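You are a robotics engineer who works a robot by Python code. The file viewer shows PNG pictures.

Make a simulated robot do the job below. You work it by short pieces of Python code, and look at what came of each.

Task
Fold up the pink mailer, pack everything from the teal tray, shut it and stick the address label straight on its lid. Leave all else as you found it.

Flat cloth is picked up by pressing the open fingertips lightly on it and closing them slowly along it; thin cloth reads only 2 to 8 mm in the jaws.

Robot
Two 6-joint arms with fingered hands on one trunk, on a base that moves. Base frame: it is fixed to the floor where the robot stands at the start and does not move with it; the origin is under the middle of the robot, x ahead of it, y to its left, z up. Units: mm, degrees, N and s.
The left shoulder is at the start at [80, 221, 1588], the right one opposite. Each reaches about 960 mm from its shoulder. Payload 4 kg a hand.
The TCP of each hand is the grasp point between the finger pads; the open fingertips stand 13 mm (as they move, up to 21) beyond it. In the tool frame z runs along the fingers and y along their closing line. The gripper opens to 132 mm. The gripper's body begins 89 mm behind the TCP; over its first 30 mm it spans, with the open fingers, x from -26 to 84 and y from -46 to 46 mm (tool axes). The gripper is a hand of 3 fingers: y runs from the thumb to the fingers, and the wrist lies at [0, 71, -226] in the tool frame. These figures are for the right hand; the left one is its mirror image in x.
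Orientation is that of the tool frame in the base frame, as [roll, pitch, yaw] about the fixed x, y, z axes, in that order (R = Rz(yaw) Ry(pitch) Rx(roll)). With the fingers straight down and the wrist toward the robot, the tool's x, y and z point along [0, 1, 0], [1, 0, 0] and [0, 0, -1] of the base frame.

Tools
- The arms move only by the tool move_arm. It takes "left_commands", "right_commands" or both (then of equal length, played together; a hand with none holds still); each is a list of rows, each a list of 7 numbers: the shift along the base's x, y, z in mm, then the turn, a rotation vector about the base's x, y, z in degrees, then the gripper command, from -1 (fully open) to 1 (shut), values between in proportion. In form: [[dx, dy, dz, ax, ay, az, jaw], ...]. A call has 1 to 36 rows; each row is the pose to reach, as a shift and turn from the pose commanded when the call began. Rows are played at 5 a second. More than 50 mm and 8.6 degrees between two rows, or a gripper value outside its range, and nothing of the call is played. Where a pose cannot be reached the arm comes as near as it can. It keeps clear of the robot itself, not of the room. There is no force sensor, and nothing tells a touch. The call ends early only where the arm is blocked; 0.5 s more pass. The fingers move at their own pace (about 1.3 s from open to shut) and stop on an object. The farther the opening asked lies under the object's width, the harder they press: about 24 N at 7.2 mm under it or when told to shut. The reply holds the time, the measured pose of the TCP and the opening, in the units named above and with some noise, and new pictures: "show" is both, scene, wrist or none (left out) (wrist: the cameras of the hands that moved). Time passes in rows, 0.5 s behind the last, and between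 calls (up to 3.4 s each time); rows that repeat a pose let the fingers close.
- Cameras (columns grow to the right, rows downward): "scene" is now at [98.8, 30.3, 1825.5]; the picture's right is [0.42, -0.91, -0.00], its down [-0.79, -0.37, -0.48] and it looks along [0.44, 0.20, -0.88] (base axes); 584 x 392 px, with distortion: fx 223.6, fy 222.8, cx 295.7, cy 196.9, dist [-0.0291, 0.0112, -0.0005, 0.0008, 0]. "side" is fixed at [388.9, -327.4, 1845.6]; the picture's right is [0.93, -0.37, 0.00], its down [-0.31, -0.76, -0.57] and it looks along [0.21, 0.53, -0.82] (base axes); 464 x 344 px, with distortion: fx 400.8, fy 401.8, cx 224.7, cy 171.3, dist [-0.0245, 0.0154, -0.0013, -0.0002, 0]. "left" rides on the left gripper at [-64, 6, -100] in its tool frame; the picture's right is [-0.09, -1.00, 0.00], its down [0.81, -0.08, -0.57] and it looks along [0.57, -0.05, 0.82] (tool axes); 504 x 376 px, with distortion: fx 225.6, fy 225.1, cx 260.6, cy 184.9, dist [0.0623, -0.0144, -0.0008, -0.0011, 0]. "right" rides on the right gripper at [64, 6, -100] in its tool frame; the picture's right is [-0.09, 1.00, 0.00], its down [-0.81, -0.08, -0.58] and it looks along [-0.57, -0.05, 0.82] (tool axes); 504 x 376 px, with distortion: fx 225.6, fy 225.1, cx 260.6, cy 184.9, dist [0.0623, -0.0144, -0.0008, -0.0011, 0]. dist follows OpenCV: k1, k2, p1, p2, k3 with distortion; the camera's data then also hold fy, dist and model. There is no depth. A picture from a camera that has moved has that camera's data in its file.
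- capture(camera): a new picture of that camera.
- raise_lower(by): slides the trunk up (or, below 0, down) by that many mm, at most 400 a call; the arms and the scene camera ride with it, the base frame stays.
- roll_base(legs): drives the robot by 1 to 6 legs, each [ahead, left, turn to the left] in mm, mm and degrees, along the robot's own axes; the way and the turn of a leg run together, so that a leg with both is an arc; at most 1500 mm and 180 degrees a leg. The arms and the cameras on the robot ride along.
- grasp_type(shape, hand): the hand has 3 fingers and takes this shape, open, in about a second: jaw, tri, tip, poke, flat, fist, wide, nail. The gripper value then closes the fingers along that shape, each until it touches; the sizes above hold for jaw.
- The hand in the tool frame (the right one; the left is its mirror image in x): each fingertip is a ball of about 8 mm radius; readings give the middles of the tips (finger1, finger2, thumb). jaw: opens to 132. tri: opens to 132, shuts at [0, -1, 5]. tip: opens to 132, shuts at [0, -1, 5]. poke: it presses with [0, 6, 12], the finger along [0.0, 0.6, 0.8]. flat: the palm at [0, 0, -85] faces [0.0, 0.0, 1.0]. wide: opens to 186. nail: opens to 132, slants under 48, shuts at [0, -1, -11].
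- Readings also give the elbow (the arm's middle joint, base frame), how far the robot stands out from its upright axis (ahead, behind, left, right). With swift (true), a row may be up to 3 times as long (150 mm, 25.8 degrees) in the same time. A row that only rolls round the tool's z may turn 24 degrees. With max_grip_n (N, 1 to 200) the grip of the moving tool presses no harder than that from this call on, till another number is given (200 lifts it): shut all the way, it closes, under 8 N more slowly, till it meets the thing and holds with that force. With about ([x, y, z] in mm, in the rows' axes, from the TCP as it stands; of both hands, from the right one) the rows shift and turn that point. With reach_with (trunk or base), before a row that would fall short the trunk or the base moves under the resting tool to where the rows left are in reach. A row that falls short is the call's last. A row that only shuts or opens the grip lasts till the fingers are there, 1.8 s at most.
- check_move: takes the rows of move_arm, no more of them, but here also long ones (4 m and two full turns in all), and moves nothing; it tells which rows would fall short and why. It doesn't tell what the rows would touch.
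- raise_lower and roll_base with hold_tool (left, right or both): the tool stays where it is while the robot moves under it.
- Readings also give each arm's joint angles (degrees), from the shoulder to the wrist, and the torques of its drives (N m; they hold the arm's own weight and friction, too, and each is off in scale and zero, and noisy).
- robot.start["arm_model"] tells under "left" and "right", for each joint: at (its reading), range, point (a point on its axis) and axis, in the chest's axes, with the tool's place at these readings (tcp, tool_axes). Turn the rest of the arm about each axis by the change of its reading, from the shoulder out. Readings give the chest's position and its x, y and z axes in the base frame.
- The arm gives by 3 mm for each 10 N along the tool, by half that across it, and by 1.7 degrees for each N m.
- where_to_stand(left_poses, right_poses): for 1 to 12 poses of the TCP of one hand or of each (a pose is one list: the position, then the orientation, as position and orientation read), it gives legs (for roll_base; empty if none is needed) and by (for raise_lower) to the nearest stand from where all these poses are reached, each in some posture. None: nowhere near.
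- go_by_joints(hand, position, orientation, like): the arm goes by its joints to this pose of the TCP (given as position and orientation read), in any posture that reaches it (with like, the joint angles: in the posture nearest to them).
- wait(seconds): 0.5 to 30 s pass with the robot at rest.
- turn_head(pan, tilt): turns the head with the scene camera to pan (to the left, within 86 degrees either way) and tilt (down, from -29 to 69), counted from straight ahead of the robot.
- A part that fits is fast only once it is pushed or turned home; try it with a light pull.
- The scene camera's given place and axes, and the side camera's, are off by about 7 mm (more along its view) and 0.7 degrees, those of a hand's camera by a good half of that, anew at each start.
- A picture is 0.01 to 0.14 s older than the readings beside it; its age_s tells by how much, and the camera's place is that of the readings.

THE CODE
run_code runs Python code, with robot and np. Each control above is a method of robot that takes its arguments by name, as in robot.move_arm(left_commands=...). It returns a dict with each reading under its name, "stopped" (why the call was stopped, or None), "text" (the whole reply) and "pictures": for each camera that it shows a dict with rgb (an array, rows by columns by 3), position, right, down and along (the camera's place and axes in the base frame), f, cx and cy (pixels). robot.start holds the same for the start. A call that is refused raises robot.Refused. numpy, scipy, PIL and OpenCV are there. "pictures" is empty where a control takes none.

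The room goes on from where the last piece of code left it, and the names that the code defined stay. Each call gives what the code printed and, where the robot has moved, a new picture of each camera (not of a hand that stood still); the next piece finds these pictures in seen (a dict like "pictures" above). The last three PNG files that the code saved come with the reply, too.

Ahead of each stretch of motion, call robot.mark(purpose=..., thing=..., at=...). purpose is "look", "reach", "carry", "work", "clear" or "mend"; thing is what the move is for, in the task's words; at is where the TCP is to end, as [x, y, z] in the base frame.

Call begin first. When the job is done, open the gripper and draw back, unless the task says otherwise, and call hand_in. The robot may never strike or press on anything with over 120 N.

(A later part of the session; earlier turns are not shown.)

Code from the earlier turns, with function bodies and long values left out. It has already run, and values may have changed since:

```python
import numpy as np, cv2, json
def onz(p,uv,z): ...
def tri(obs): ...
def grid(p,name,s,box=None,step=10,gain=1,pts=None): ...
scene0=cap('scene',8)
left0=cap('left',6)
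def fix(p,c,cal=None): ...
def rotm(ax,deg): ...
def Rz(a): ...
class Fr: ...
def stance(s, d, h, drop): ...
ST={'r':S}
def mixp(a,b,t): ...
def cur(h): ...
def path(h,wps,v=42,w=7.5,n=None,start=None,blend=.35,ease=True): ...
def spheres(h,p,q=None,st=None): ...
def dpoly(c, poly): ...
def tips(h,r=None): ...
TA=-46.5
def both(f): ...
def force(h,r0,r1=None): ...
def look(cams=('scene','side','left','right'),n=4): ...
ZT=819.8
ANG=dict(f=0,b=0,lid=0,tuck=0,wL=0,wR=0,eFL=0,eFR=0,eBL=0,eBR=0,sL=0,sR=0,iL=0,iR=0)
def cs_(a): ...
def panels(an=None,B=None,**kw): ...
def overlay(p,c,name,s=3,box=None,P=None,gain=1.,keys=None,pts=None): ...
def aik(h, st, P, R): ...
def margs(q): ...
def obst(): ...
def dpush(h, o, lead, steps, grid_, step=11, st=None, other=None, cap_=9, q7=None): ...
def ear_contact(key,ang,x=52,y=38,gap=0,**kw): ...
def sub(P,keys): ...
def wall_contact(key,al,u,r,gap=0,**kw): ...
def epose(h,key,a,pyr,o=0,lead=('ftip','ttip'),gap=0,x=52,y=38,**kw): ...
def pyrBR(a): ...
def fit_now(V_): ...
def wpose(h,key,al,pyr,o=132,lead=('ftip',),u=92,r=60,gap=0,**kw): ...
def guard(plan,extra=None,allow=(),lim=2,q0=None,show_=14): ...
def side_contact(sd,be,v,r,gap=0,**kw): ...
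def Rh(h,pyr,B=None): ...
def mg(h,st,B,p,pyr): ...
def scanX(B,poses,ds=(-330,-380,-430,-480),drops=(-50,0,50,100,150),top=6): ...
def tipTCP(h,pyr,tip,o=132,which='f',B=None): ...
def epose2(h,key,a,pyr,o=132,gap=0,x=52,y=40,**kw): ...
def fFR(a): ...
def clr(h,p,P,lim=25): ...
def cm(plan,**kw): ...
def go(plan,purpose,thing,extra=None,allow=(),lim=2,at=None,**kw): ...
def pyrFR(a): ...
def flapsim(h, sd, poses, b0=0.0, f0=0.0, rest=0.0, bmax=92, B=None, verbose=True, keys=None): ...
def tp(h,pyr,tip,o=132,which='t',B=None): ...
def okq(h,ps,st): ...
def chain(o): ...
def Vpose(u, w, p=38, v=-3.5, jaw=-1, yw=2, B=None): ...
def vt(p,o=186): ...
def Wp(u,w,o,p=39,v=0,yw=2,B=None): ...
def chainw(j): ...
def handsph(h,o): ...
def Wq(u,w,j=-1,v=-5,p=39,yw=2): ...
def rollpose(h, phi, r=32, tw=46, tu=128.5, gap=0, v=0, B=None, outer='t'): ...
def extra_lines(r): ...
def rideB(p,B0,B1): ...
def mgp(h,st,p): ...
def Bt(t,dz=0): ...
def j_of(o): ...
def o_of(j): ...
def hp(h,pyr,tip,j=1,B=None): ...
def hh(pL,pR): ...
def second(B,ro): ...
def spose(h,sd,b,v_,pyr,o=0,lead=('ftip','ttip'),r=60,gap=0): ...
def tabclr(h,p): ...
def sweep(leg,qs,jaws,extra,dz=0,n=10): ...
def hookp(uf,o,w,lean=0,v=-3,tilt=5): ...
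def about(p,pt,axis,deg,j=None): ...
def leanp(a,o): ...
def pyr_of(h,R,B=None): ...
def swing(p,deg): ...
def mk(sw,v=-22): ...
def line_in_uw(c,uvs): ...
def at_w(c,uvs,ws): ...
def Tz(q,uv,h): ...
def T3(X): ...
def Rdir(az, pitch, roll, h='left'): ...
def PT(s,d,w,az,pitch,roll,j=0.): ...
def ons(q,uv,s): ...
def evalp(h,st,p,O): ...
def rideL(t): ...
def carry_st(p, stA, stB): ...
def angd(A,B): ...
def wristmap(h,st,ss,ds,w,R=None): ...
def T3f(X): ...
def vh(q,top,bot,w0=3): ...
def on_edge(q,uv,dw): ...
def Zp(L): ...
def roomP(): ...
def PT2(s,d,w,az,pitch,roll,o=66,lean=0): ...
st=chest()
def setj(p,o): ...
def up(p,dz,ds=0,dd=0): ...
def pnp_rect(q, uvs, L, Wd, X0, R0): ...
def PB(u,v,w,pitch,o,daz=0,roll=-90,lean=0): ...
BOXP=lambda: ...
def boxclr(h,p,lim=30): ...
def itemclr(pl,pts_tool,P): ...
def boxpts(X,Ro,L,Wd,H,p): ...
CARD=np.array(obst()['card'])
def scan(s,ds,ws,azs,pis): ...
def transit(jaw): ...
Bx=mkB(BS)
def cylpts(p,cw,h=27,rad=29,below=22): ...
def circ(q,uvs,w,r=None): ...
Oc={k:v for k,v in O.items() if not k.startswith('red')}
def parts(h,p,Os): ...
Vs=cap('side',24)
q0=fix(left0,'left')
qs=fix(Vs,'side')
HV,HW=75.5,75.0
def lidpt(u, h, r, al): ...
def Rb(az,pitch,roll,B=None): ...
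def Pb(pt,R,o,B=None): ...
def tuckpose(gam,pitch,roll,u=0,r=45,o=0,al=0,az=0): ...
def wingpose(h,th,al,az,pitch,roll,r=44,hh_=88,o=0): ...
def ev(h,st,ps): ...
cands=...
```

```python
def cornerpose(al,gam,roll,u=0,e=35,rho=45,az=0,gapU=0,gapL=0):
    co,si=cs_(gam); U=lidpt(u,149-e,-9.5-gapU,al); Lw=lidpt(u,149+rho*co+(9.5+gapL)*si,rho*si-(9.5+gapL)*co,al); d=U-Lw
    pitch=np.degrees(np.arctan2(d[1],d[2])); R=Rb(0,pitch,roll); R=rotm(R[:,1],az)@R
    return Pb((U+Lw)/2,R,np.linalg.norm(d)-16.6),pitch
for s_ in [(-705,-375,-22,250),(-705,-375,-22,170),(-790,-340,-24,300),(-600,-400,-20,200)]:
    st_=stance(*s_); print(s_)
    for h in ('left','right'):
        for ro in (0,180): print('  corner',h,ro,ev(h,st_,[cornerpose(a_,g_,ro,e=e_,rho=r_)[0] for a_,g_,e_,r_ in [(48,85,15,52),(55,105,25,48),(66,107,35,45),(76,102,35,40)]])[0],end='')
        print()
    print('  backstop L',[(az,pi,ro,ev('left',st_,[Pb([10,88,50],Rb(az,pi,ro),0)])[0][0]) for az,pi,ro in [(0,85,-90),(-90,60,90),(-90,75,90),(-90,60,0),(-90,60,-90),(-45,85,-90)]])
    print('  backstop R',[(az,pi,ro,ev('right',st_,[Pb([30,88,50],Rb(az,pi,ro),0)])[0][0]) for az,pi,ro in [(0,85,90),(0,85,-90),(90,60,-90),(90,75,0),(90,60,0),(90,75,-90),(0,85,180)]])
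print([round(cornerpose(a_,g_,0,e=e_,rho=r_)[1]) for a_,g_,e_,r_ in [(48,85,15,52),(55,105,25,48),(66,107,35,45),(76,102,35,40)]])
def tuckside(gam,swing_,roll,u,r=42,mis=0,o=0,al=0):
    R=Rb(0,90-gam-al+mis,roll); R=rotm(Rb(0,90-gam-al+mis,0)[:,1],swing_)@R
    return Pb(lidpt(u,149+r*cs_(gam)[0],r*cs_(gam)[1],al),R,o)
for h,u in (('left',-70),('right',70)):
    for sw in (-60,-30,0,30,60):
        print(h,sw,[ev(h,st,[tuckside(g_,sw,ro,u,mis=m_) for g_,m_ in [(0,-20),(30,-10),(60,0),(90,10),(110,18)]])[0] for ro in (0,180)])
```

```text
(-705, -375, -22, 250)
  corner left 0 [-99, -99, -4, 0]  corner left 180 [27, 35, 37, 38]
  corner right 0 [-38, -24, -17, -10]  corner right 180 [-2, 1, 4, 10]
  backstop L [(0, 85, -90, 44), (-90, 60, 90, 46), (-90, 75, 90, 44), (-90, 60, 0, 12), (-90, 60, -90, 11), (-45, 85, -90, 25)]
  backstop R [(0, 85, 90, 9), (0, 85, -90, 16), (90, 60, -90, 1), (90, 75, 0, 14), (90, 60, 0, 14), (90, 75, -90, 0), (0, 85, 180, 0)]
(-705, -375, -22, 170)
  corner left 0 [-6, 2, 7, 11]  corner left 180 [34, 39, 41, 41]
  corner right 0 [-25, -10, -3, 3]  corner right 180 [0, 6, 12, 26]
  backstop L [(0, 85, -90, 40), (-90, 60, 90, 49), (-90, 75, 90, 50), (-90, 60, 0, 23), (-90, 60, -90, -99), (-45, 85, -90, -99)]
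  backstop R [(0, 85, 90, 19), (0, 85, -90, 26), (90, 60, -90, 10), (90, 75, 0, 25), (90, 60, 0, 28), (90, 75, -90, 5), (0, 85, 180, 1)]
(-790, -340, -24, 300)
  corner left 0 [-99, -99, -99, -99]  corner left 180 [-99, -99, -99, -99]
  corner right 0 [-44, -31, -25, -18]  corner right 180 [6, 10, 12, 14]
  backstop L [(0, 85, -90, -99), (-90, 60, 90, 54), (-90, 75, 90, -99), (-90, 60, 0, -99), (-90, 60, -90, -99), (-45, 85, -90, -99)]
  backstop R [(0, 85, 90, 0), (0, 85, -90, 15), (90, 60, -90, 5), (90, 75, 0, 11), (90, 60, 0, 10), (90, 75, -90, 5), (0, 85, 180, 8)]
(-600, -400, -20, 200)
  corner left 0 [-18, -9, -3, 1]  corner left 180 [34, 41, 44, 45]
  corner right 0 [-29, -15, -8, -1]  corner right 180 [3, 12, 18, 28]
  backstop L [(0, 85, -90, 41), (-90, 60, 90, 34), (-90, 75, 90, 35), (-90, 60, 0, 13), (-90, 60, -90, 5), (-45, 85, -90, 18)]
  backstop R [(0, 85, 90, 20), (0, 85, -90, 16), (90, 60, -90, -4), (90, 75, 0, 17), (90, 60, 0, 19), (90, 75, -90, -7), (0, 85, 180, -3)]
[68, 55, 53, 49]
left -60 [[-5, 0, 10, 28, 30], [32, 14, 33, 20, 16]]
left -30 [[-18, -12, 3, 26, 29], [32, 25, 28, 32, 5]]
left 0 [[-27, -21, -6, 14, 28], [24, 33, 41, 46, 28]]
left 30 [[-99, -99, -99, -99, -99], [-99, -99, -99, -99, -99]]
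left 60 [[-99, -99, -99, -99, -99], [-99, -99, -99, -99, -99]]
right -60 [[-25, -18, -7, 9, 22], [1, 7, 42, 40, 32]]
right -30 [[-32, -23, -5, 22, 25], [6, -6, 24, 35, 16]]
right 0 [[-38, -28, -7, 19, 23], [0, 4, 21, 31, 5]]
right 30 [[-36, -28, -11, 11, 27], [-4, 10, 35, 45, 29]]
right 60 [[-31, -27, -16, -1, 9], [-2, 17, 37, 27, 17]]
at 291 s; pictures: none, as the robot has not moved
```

```python
def tuckP(gam,sw,mis,u=-55,r=50,o=0,al=0):
    R=Rb(0,90-gam-al+mis,180); R=rotm(Rb(0,90-gam-al+mis,0)[:,1],sw)@R
    return Pb(lidpt(u,149+r*cs_(gam)[0],r*cs_(gam)[1],al),R,o)
ANG.update(b=91,lid=0,tuck=0)
for sw in (-20,-35,-50):
    ps=[tuckP(g_,sw,m_) for g_,m_ in [(0,-8),(30,-10),(60,-8),(90,0),(110,6)]]
    m,q=ev('left',st,ps); print(sw,m,q.tolist()); print('   ',[clr('left',p,sub(panels(tuck=g_),['lid','wL','tL','f']),20) for p,g_ in zip(ps,(0,30,60,90,110))])
print(np.round(Bx.inv(panels(tuck=60)['tuck'])))
```

```text
-20 [24, 29, 35, 24, 3] [[-28, 37, 104, -17, -91, -140], [-38, 18, 117, -42, -62, -136], [-44, 4, 112, -89, -39, -100], [-44, 2, 96, -140, -47, -57], [-41, 5, 81, -161, -62, -41]]
    [{}, {}, {}, {}, {}]
-35 [32, 25, 31, 3, -13] [[-22, 30, 110, -5, -82, -135], [-32, 12, 121, -26, -50, -135], [-37, 0, 116, -84, -21, -92], [-36, -2, 101, -160, -35, -26], [-33, 1, 87, -178, -53, -16]]
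    [{}, {}, {}, {}, {}]
-50 [34, 26, 15, -2, 3] [[-17, 24, 112, 8, -70, -130], [-24, 8, 120, -4, -36, -141], [-27, -2, 115, -148, -2, -14], [-26, -3, 101, 166, -33, 18], [-24, 0, 89, 161, -53, 14]]
    [{}, {}, {}, {}, {}]
[[-106.   73.  223.]
 [ 106.   73.  223.]
 [ 106.   25.  250.]
 [  94.   15.  256.]
 [ -94.   15.  256.]
 [-106.   25.  250.]]
at 291 s; pictures: none, as the robot has not moved
```

```python
def tuckS(gam,sw,mis,yaw,u=-85,r=44,o=0,al=0,roll=0):
    # sw: swing in the tuck's plane; mis: about the crease; yaw: about the radial axis
    R0=Rb(0,90-gam-al+mis,0); R=Rb(0,90-gam-al+mis,roll); R=rotm(R0[:,2],yaw)@rotm(R0[:,1],sw)@R
    return Pb(lidpt(u,149+r*cs_(gam)[0],r*cs_(gam)[1],al),R,o)
def armclr(h,p,q,Os):
    c,r_,nm=spheres(h,p,q,st); best=(99,'')
    for k,poly in Os.items():
        d=dpoly(c,np.array(poly))-r_; i=d.argmin()
        if d[i]<best[0]: best=(int(d[i]),k+'/'+nm[i])
    return best
for sw in (-55,-65,-75,-85):
  for yaw in (0,-15,15):
    gs=[(0,-10),(30,-10),(60,-6),(90,0),(110,4)]
    ps=[tuckS(g_,sw,m_,yaw) for g_,m_ in gs]
    m,q=ev('left',st,ps); print(sw,yaw,m,q[0].tolist(),q[-1].tolist(),min(armclr('left',p,qq,dict(sub(panels(tuck=g_),['lid','wL','tL','f']),card=CARD)) for p,qq,(g_,_) in zip(ps,q,gs)))
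for ro in (90,-90):
    ps=[wingpose('left',t_,a_,z_,p_,ro) for t_,a_,z_,p_ in [(0,0,65,28),(45,0,40,28),(97,0,10,28),(97,25,10,14),(97,47,10,2)]]; m,q=ev('left',st,ps); print('wing L',ro,m,q.tolist())
    ps=[wingpose('right',t_,a_,z_,p_,ro) for t_,a_,z_,p_ in [(0,0,55,24),(45,0,35,26),(97,0,5,28),(97,25,5,16),(97,47,5,6)]]; m,q=ev('right',st,ps); print('wing R',ro,m,q.tolist())
for ro in (0,180):
    m,q=ev('left',st,[cornerpose(a_,g_,ro,u=-30,e=e_,rho=r_)[0] for a_,g_,e_,r_ in [(48,85,15,52),(55,105,25,48),(66,107,35,45),(76,102,35,40)]]); print('corner',ro,m,q.tolist())
```

```text
-55 0 [-9, -3, 13, 25, 30] [-6, 37, 89, 71, -124, 39] [-20, -3, 116, 13, -54, -29] (23, 'lid/ftip')
-55 -15 [2, 11, 26, 30, 38] [-7, 30, 100, 68, -113, 48] [-17, -4, 109, 36, -41, -41] (23, 'lid/ftip')
-55 15 [-20, -16, -2, 22, 26] [-7, 45, 75, 70, -135, 28] [-24, 0, 121, -3, -70, -25] (24, 'lid/ftip')
-65 0 [-5, 0, 12, 29, 32] [-4, 35, 87, 77, -121, 31] [-14, 0, 115, 25, -62, -45] (22, 'lid/ftip')
-65 -15 [7, 14, 30, 34, 40] [-5, 26, 100, 74, -108, 39] [-12, -1, 106, 47, -50, -58] (22, 'lid/ftip')
-65 15 [-17, -14, -2, 18, 26] [-5, 44, 72, 75, -133, 21] [-19, 3, 120, 8, -77, -38] (23, 'lid/ftip')
-75 0 [-2, 0, 11, 29, 35] [-3, 33, 84, 83, -118, 23] [-10, 4, 111, 34, -71, -56] (20, 'card/wrist')
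-75 -15 [11, 16, 28, 40, 44] [-3, 23, 97, 80, -103, 29] [-8, 4, 102, 54, -61, -69] (21, 'lid/ftip')
-75 15 [-15, -12, -3, 14, 29] [-3, 43, 67, 81, -130, 14] [-14, 7, 117, 17, -84, -49] (19, 'card/wrist')
-85 0 [0, 1, 9, 23, 35] [-2, 31, 79, 88, -116, 13] [-7, 10, 107, 39, -79, -66] (-15, 'card/wrist')
-85 -15 [14, 17, 24, 36, 44] [-2, 22, 93, 86, -100, 17] [-5, 9, 97, 58, -70, -78] (12, 'wL/palm')
-85 15 [-14, -12, -4, 9, 23] [-3, 43, 61, 85, -129, 5] [-11, 12, 113, 23, -92, -58] (-16, 'card/wrist')
wing L 90 [11, 29, 28, 32, 11] [[2, 15, 99, 73, -104, 40], [-9, 1, 118, 57, -77, 57], [-33, 0, 119, 9, -50, 101], [-39, -9, 114, -5, -25, 104], [-43, -12, 103, -69, -7, 160]]
wing R 90 [-16, -6, 21, 26, 28] [[24, 52, 34, 62, -131, -7], [26, 29, 77, 76, -122, 25], [20, 8, 109, 68, -93, 46], [25, -1, 107, 77, -89, 27], [27, -4, 98, 85, -87, 8]]
wing L -90 [29, 27, 12, 14, 14] [[-12, 1, 118, -6, -49, -103], [-32, -1, 120, -50, -69, -63], [-47, 14, 101, -73, -103, -41], [-53, 7, 96, -81, -100, -21], [-56, 6, 85, -89, -100, -1]]
wing R -90 [8, 33, 26, 28, 36] [[25, 23, 85, 57, -62, -163], [21, 8, 107, 33, -52, -139], [1, -2, 121, -27, -54, -83], [4, -13, 119, -34, -33, -67], [6, -17, 110, -64, -17, -29]]
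corner 0 [-19, -11, -7, -2] [[-39, 35, 90, 20, -134, 66], [-43, 29, 95, 6, -127, 61], [-44, 26, 94, 3, -122, 60], [-47, 23, 95, 0, -117, 60]]
corner 180 [27, 35, 37, 39] [[-52, 22, 102, -54, -87, -131], [-55, 16, 100, -67, -79, -121], [-56, 15, 97, -70, -77, -116], [-58, 13, 94, -76, -76, -110]]
at 291 s; pictures: none, as the robot has not moved
```

```python
t0=tuckS(0,-72,-6,-14,u=-86,r=44,o=38); t0=(t0[0]+Bx.R@np.array([0,-3,0]),t0[1],t0[2])
pre=(t0[0]-t0[1][:,2]*55,t0[1],t0[2])
w1=PB(44,-34,105,66,50); w2=(Bx.p([-70,-10,215]),mixp(w1,pre,.55)[1],j_of(44)); w3=(Bx.p([-140,35,268]),mixp(w1,pre,.9)[1],j_of(40))
plan={'left':path('left',[w1,w2,w3,pre],v=44,w=8)}
print(len(plan['left']),np.round(Bx.inv(pre[0])))
r=go(plan,'reach','tuck flap of the pink mailer',dict(Oc,**BOXP()),show='none',at=t0[0])
V=look(n=4)
overlay(V['left'],'left','a.png',2,None,panels(),1.1)
overlay(V['side'],'side','b.png',4,(130,130,320,330),panels(),1.2)
grid(V['side'],'c.png',5,(140,200,290,330),10,1.2)
```

```text
15 [-141.   57.  285.]
left 15 rows, margin [63. 75. 26. 79.  4. 33.] end [   2.   22.  104.   85. -111.   39.] | iR/tlink 10@0, tR/tlink 10@0
   hand-hand 64@1
left T [-495.7  182.2 1103.4] err [-0.6 -0.4 -1.4] rot 0.2 open 39.1 q [   2.   22.  105.   84. -111.   40.]
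at 295 s; pictures: scene, left, side, a.png, b.png, c.png
```

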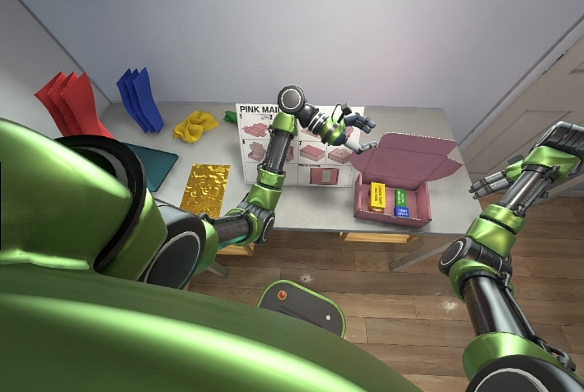

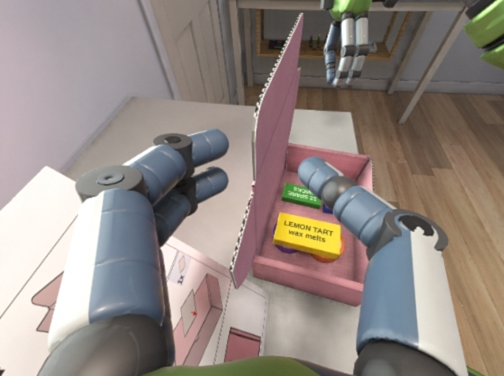

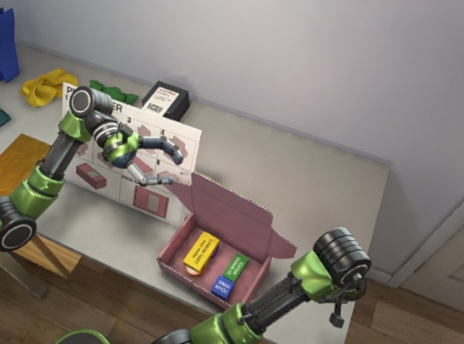

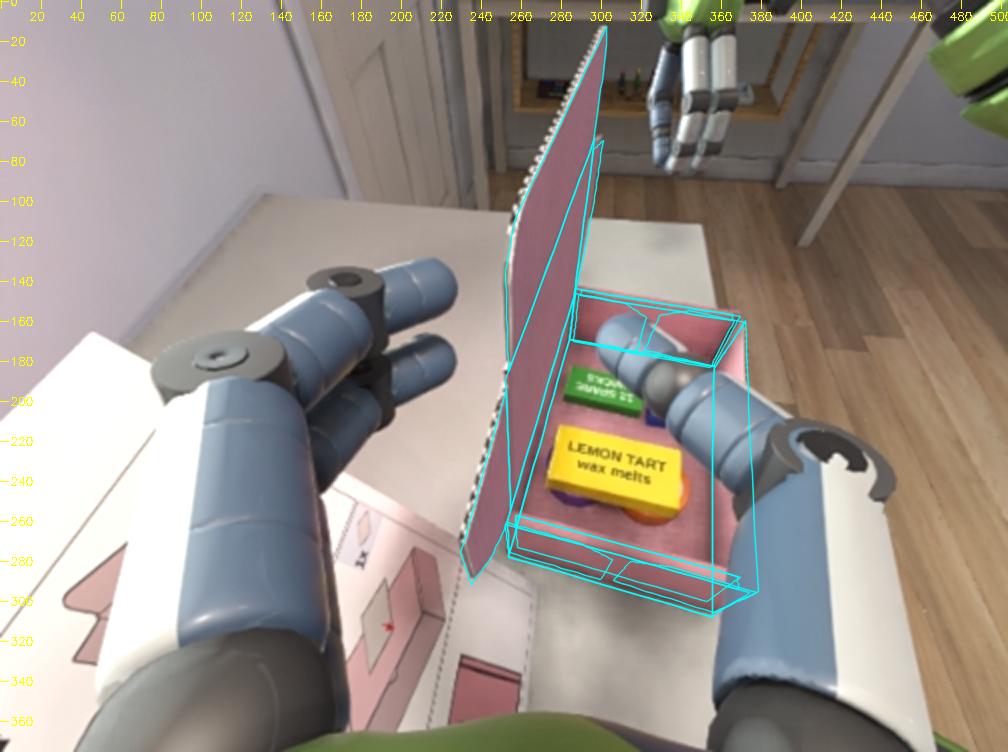

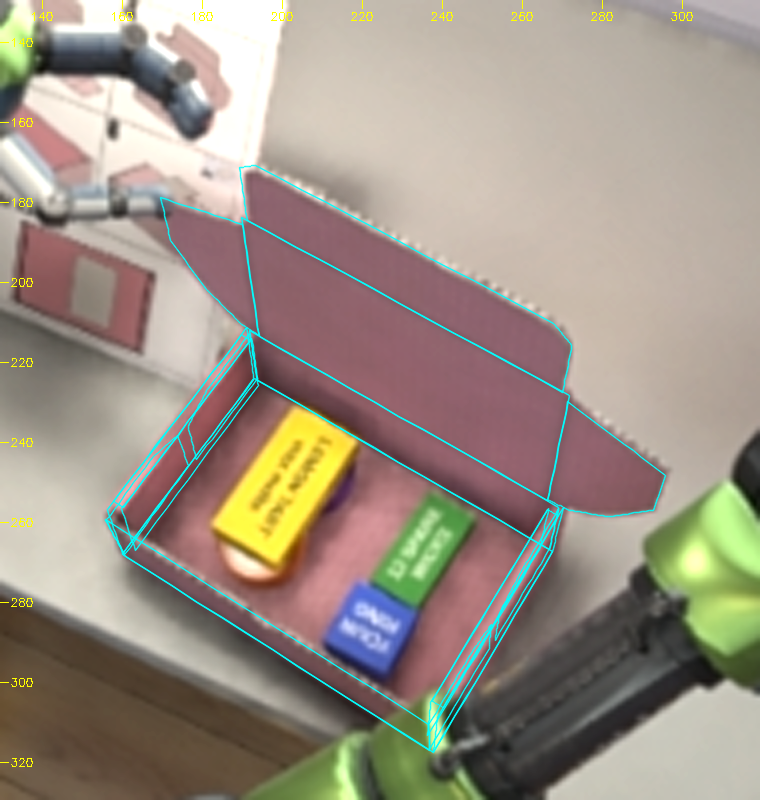

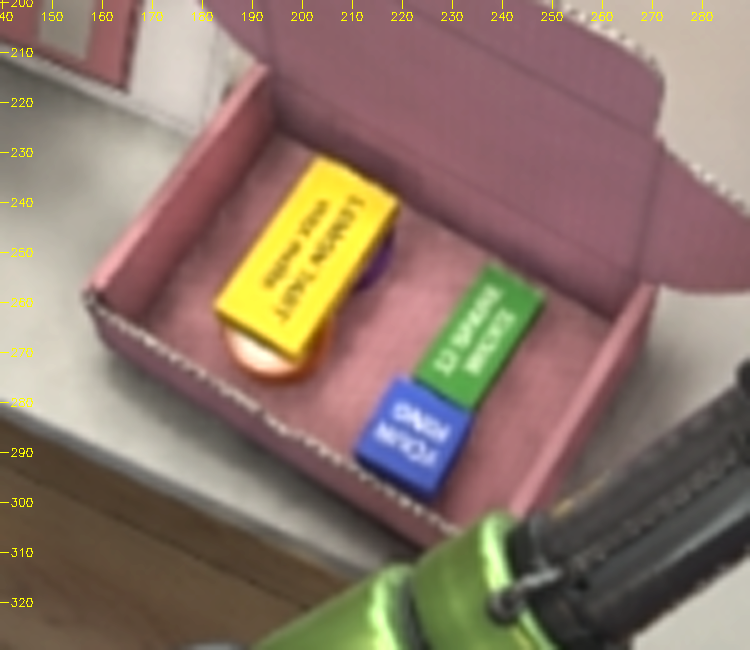

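```python
def tk(g_,o=0): return tuckS(g_,-72,np.interp(g_,[0,30,60,112],[-4,0,2,4]),np.interp(g_,[0,30,60,90],[-14,-13,-7,-2]),u=-87,r=44,o=o,al=1)
a0=tk(0,38)
plL=path('left',[a0],v=22)+[tk(0,0)]+path('left',[tk(g_) for g_ in range(8,113,8)],w=7.5,v=30,start=tk(0))
plan={'left':plL}; print(len(plL))
r0=ST['r']
r=go(plan,'work','tuck flap of the pink mailer',dict(Oc,**sub(panels(),['lid','wL','f','tL'])),show='none',max_grip_n=36)
print(r['left_fingertips'],np.round(Bx.inv(tips('left'))),force('left',r0)[0])
V=look(n=4); P=panels(tuck=108)
overlay(V['left'],'left','a.png',2,None,P,1.1)
overlay(V['side'],'side','b.png',4,(130,130,320,330),P,1.2)
overlay(V['scene'],'scene','c.png',6,(320,100,480,240),P,1.2)
```

```text
21
left 21 rows, margin [ 97.  67.  33.  80.   5. 115.] end [-10.   1. 112.  35. -64. -57.] | 
   hand-hand 250@16
left T [-450.2  149.3 1026.4] err [-0.9 -0.6  0.5] rot 0.4 open 0.7 q [-11.   1. 113.  34. -64. -57.]
[[-12.3, 7.9, 5.4], [11.5, 8.0, 4.4], [-0.5, -6.0, 3.1]] [[-83.  18. 211.]
 [-91.  39. 218.]
 [-88.  32. 201.]] [-13.8  -9.4  -5.4]
at 301 s; pictures: scene, left, side, a.png, b.png, c.png
```

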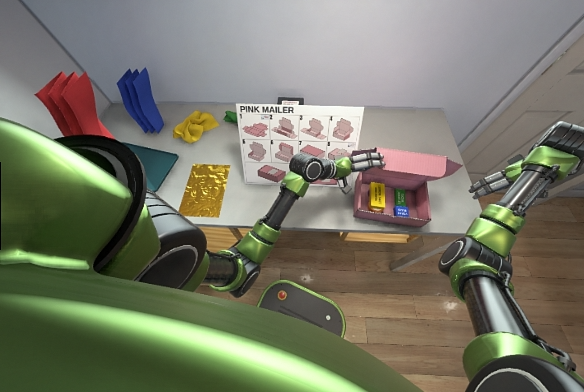

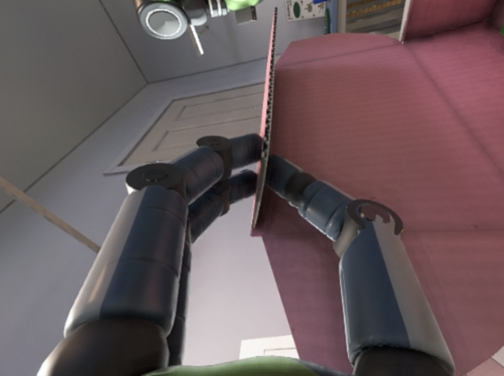

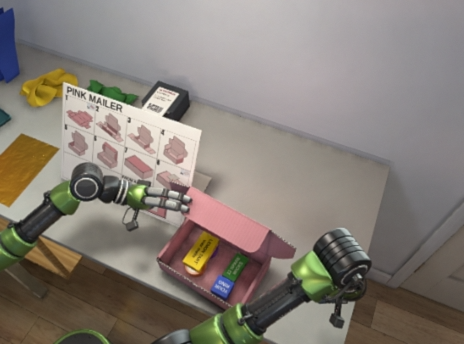

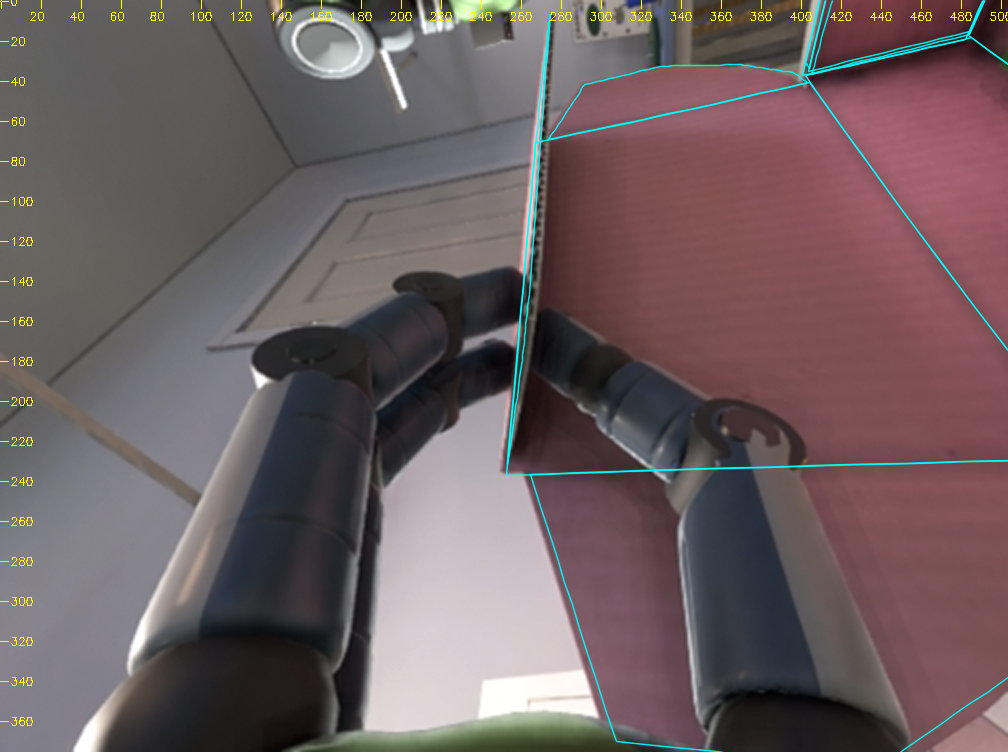

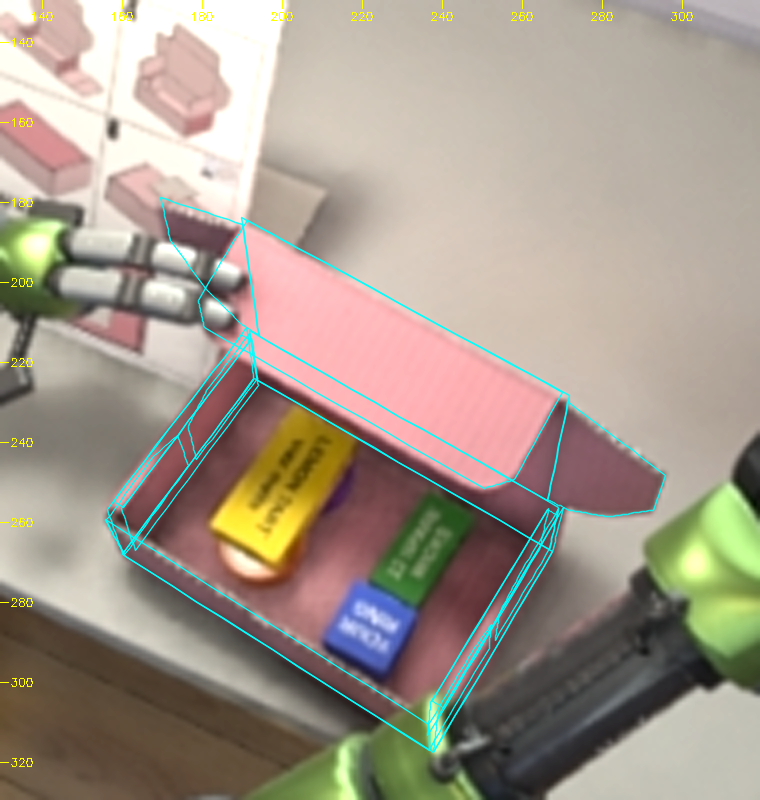

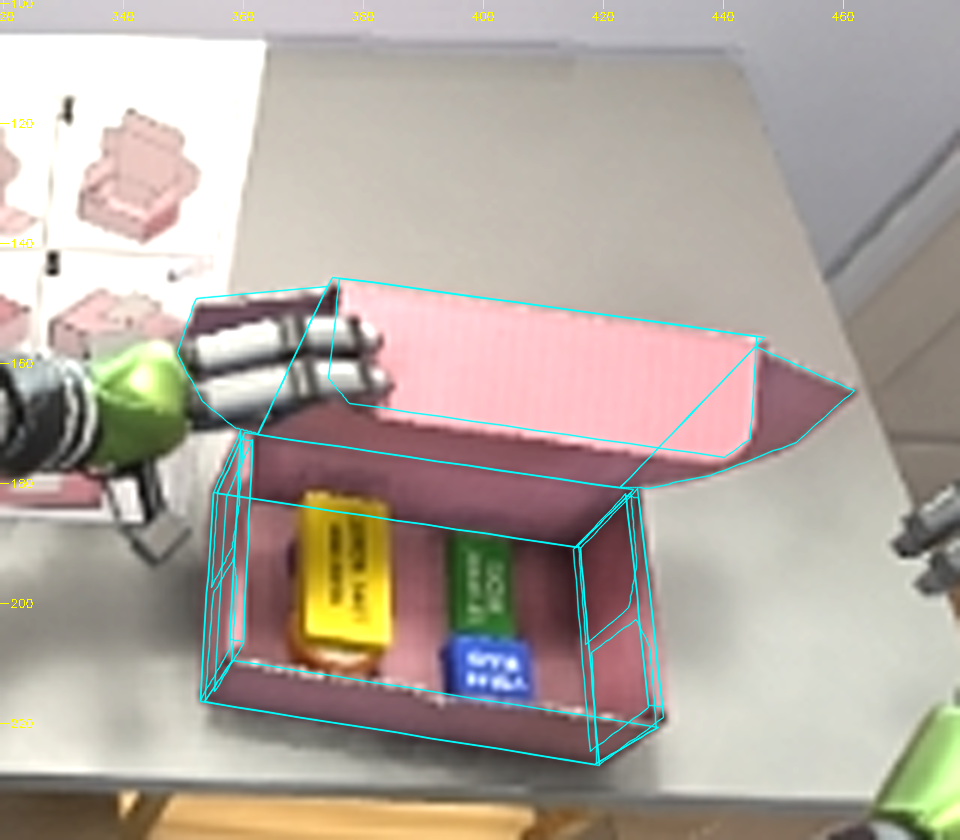

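```python
def wingP(h,th,al,az,pitch,cam,r=42,hh_=103,o=0):
    g=-1 if h=='left' else 1
    # az about the lid's own h axis, then the whole tilted with the lid by (p0-pitch)
    return Pb(lidpt(g*(110+r*cs_(th)[0]),hh_,r*cs_(th)[1],al),Rb(g*az,pitch,g*90*(1 if cam=='top' else -1)),o)
def wingL(h,th,al,az,p0,cam,slip=0,**k):
    P,R,j=wingP(h,th,al,az,p0,cam,**k); c=P+R@np.array([0,0,5.]); R=rotm(Bx.R[:,0],al-slip)@R
    return (c-R@np.array([0,0,5.]),R,j)
t=wingL('left',97,45,0,45,'top'); print(np.round(Bx.R.T@t[1],2))
def PAN(th,al,tu=57): return panels(wL=th,wR=th,lid=al-1,tuck=tu)
print(np.round(Bx.inv(PAN(90,45)['wL'])))
for h in ('left','right'):
  for cam in ('top','below'):
    for p0,az0,sl in [(45,62,0),(35,62,8),(35,50,8),(25,55,20)]:
        S=[(0,0,az0,0),(30,0,az0-15,0),(60,0,az0*.45,0),(98,0,8,0),(98,16,8,sl*.33),(98,32,8,sl*.66),(98,47,8,sl)]
        ps=[wingL(h,t_,a_,z_,p0,cam,s_) for t_,a_,z_,s_ in S]; m,q=ev(h,st,ps)
        cl=min(armclr(h,p,qq,dict(sub(PAN(t_,a_),['lid','tuck','f','tL','tR']),card=CARD,table=obst()['table'])) for p,qq,(t_,a_,z_,s_) in zip(ps,q,S))
        print(h,cam,p0,az0,m,q[0].tolist(),q[-1].tolist(),cl)
```

```text
[[-0. -1. -0.]
 [-0. -0.  1.]
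 [-1.  0.  0.]]
[[-110.   75.   75.]
 [-110.   62.   67.]
 [-110.   29.   65.]
 [-110.  -18.   77.]
 [-110.  -53.  113.]
 [-110.  -24.  174.]]
left top 45 62 [3, 15, 26, 27, 26, 32, 12] [-3, 22, 102, 64, -111, 60] [-47, -11, 103, -75, -16, 160] (20, 'tL/flink')
left top 35 62 [9, 23, 24, 26, 27, 34, 0] [0, 17, 103, 69, -105, 51] [-46, -11, 102, -88, -14, 172] (20, 'tL/flink')
left top 35 50 [20, 27, 23, 26, 27, 34, 0] [-3, 12, 110, 62, -95, 58] [-46, -11, 102, -88, -14, 172] (20, 'tL/flink')
left top 25 55 [21, 29, 24, 27, 29, 35, 5] [0, 10, 107, 71, -93, 44] [-46, -12, 103, -81, -13, 167] (19, 'tL/flink')
left below 45 62 [28, 26, 17, 0, 6, 9, 8] [-17, 10, 119, -17, -74, -107] [-58, 8, 80, -95, -106, -2] (13, 'f/flink')
left below 35 62 [26, 24, 25, 6, 10, 11, 9] [-15, 5, 120, -13, -62, -102] [-58, 8, 79, -95, -105, 0] (12, 'f/flink')
left below 35 50 [26, 27, 20, 6, 10, 11, 9] [-22, 4, 120, -31, -68, -87] [-58, 8, 79, -95, -105, 0] (12, 'f/flink')
left below 25 55 [27, 26, 30, 11, 12, 12, 10] [-18, -1, 120, -24, -52, -85] [-58, 7, 81, -93, -105, -1] (15, 'f/flink')
right top 45 62 [-23, -20, -8, 7, 16, 23, 26] [19, 56, 41, 46, -138, 2] [29, -5, 97, 88, -88, -4] (20, 'tR/flink')
right top 35 62 [-20, -17, -4, 13, 20, 24, 25] [21, 58, 32, 51, -136, -6] [29, -5, 95, 90, -89, -6] (20, 'tR/flink')
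right top 35 50 [-17, -9, 0, 13, 20, 24, 25] [22, 46, 54, 64, -132, 14] [29, -5, 95, 90, -89, -6] (20, 'tR/flink')
right top 25 55 [-17, -10, 2, 19, 22, 24, 24] [24, 51, 40, 64, -133, -1] [29, -4, 96, 89, -90, -2] (19, 'tR/flink')
right below 45 62 [8, 23, 31, 25, 22, 28, 40] [20, 29, 89, 39, -75, -164] [7, -18, 106, -118, -15, 25] (13, 'f/flink')
right below 35 62 [7, 22, 31, 24, 24, 30, 35] [23, 28, 86, 49, -72, -165] [8, -18, 105, -128, -15, 37] (12, 'f/flink')
right below 35 50 [19, 36, 29, 24, 24, 30, 35] [21, 22, 95, 39, -66, -153] [8, -18, 105, -128, -15, 37] (12, 'f/flink')
right below 25 55 [11, 27, 31, 25, 26, 31, 40] [24, 23, 88, 55, -63, -160] [9, -18, 107, -117, -11, 25] (15, 'f/flink')
at 301 s; pictures: none, as the robot has not moved
```

```python
def WG(h,th,al=1,o=0,**k):
    az=np.interp(th,[0,30,60,99],[54,42,27,12]); return wingL(h,th,al,az,26,'below',slip=1+(al-1)*0.42,o=o,**k)
preW={}
for h in ('left','right'):
    a=WG(h,0,o=46); preW[h]=(a[0]-a[1][:,2]*48,a[1],a[2]); print(h,np.round(Bx.inv(preW[h][0])),mgp(h,st,preW[h]))
pl=cur('left')
l1=(pl[0]+pl[1][:,1]*14+Bx.R@np.array([0,-5,0]),pl[1],j_of(56)); l2=(l1[0]-pl[1][:,2]*38+Bx.R@np.array([0,-12,0]),pl[1],j_of(62))
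l3=(Bx.p([-178,2,222]),mixp(l2,preW['left'],.6)[1],j_of(50))
pr=cur('right'); r1=(Bx.p([232,20,190]),mixp(pr,preW['right'],.6)[1],j_of(46))
def mkp(n): return {'left':[mixp(pl,l1,.55),l1]+path('left',[l2,l3,preW['left']],v=36,w=8,start=l1,n=None if n is None else n-2),'right':path('right',[r1,preW['right']],v=36,w=8,n=n)}
plan=both(mkp); print({h:len(v) for h,v in plan.items()})
ANG.update(tuck=57); ex=dict(Oc,**BOXP())
print(guard(plan,ex,allow=[('left','tuck','*')],show_=20))
for p in plan['left']: print(np.round(Bx.inv(p[0])),clr('left',p,sub(panels(),['tuck','wL','lid']),20))
```

```text
left [-191.   46.  201.] (17, [-16, -5, 129, -22, -56, -89])
right [191.  46. 201.] (12, [29, 24, 91, 55, -69, -159])
{'left': 15, 'right': 15}
left 15 rows, margin [ 92.  60.  15. 129.  44.  83.] end [-15.  -5. 129. -21. -56. -89.] | 
right 15 rows, margin [ 78.  84.  54. 109.  14.  13.] end [  29.   24.   91.   55.  -69. -159.] | 
   hand-hand 252@0
True
[-92.  26. 213.] {'tuck': -4}
[-92.  21. 219.] {'tuck': -8}
[-107.   12.  217.] {'tuck': 3}
[-130.    1.  215.] {}
[-140.   -0.  216.] {}
[-148.    0.  217.] {}
[-156.    1.  219.] {}
[-164.    1.  220.] {}
[-171.    3.  220.] {}
[-177.    7.  219.] {}
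[-181.   14.  216.] {}
[-184.   24.  211.] {}
[-187.   34.  207.] {}
[-190.   42.  203.] {}
[-191.   46.  201.] {}
at 301 s; pictures: none, as the robot has not moved
```

```python
r=go(plan,'reach','wings of the pink mailer lid',ex,allow=[('left','tuck','*')],show='none',at=WG('left',0)[0])
V=look(n=4); P=panels()
overlay(V['left'],'left','a.png',2,None,P,1.2)
overlay(V['right'],'right','b.png',2,None,P,1.2)
overlay(V['side'],'side','c.png',4,(130,130,340,330),P,1.2)
```

```text
left 15 rows, margin [ 92.  60.  15. 129.  44.  83.] end [-15.  -5. 129. -21. -56. -89.] | 
right 15 rows, margin [ 78.  84.  54. 109.  14.  13.] end [  29.   24.   91.   55.  -69. -159.] | 
   hand-hand 252@0
left T [-546.8  178.8 1019.5] err [-0.7  0.7 -1.5] rot 0.1 open 46.8 q [-16.  -6. 130. -22. -56. -88.]
right T [-169.8  125.3 1020.4] err [-1.3  0.7 -0.6] rot 0.3 open 46.1 q [  29.   24.   92.   55.  -69. -159.]
at 305 s; pictures: scene, right, left, side, a.png, b.png, c.png
```

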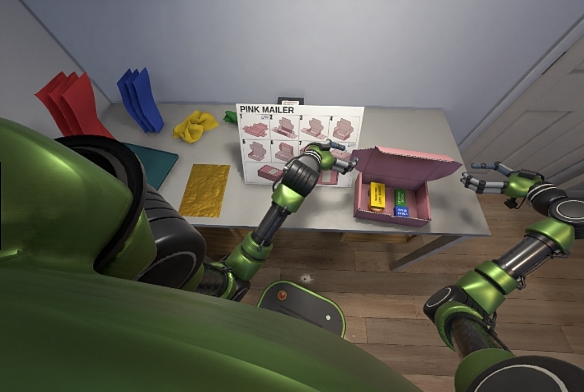

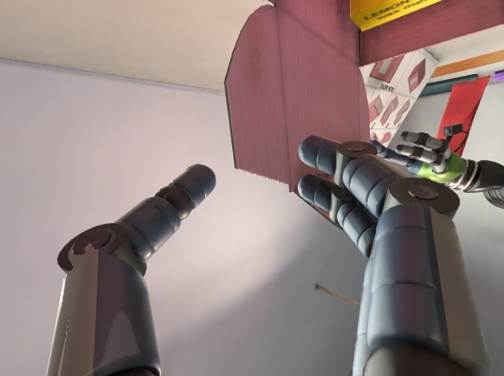

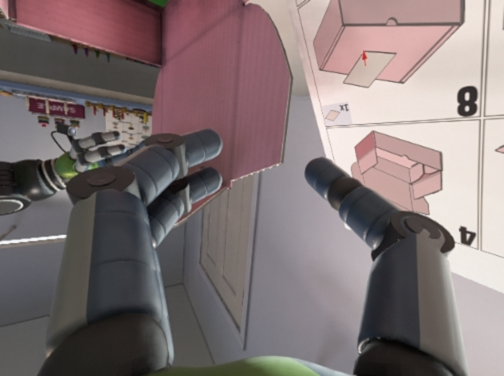

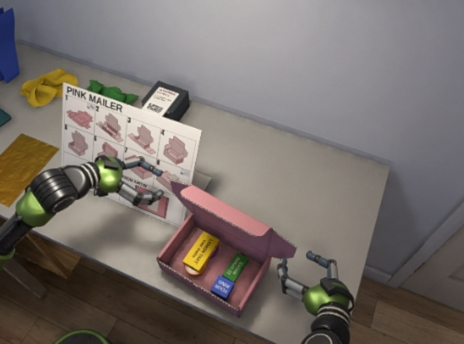

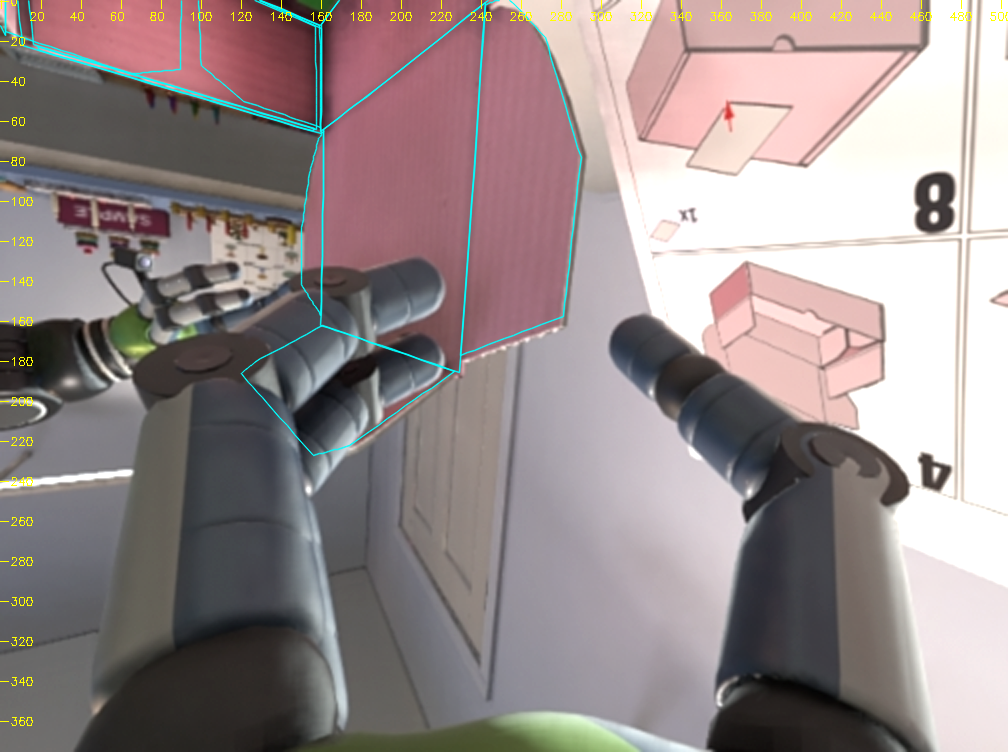

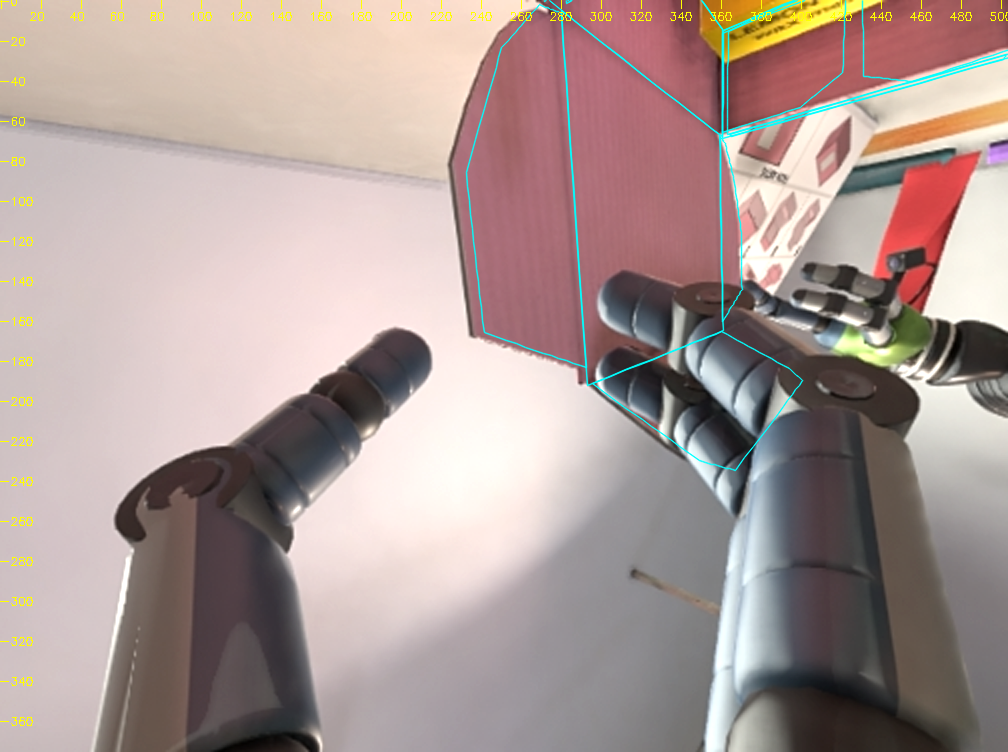

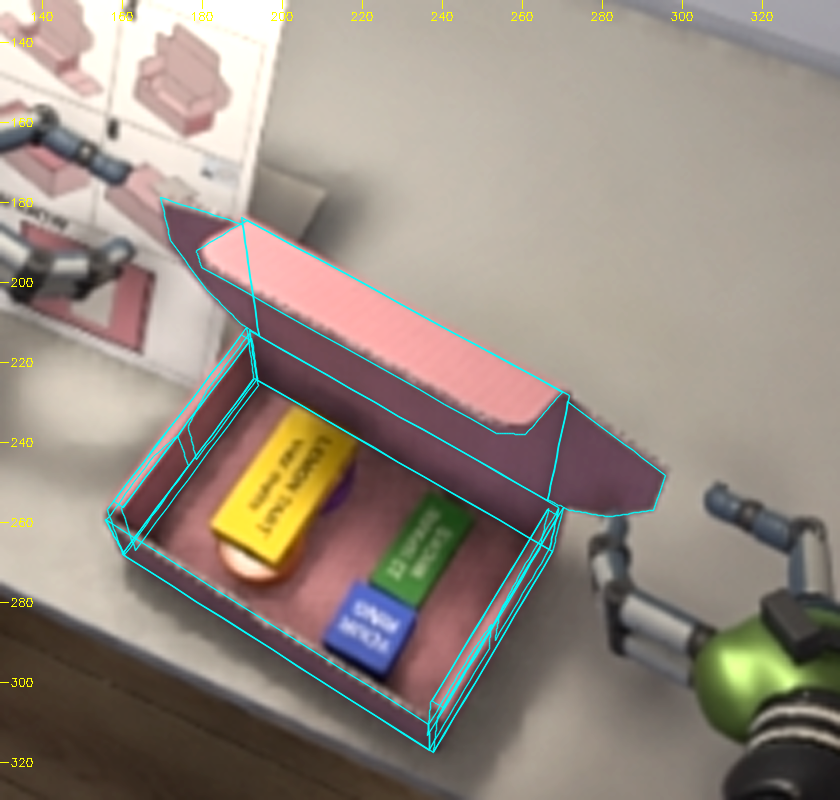

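```python
ANG.update(tuck=52)
OFF={'left':np.array([0.,0,1]),'right':np.array([2.,1.5,0.5])}
def WGo(h,th,al=1,o=0,**k):
    p=WG(h,th,al,o,**k); return (p[0]+Bx.R@OFF[h],p[1],p[2])
def mkp(n):
    out={}
    for h in ('left','right'):
        a=WGo(h,0,o=46); out[h]=path(h,[a],v=20,n=4)+[WGo(h,2,o=0)]+[WGo(h,t_) for t_ in (8,18,30,42,54,66,78,89,97,101)]
    return out
plan=mkp(None)
r0=ST['r']
r=go(plan,'work','wings of the pink mailer lid',dict(Oc,**sub(panels(),['lid','tuck','f','tL','tR'])),show='none',max_grip_n=30)
for h in plan: print(h,r[h+'_fingertips'],np.round(Bx.inv(tips(h))).tolist())
V=look(n=4); P=PAN(96,1,52)
overlay(V['left'],'left','a.png',2,None,P,1.3)
overlay(V['right'],'right','b.png',2,None,P,1.3)
overlay(V['side'],'side','c.png',4,(130,150,320,344),P,1.2)
```

```text
left 15 rows, margin [60. 62. 20. 91. 15. 84.] end [ -47.   13.  103.  -73. -100.  -42.] | 
right 15 rows, margin [ 79.  65.  26. 110.  47.  13.] end [  5.  -1. 121. -14. -51. -94.] | 
   hand-hand 29@14
left T [-465.1  147.3  998. ] err [-3.8  1.4 -2.3] rot 0.8 open 14.4 q [ -48.   12.  104.  -74. -101.  -41.]
right T [-255.1  120.6 1000.7] err [-0.5 -1.   0.9] rot 0.3 open 12.4 q [  6.  -2. 122. -14. -51. -95.]
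left [[-11.9, -3.4, -0.1], [12.3, 0.4, -1.5], [-0.3, -16.2, 0.5]] [[-111.0, 21.0, 168.0], [-105.0, 30.0, 190.0], [-122.0, 29.0, 178.0]]
right [[12.2, -0.3, 1.8], [-10.9, 2.4, 0.4], [0.1, -13.3, 0.9]] [[107.0, 25.0, 169.0], [102.0, 33.0, 191.0], [118.0, 32.0, 180.0]]
at 309 s; pictures: scene, right, left, side, a.png, b.png, c.png
```

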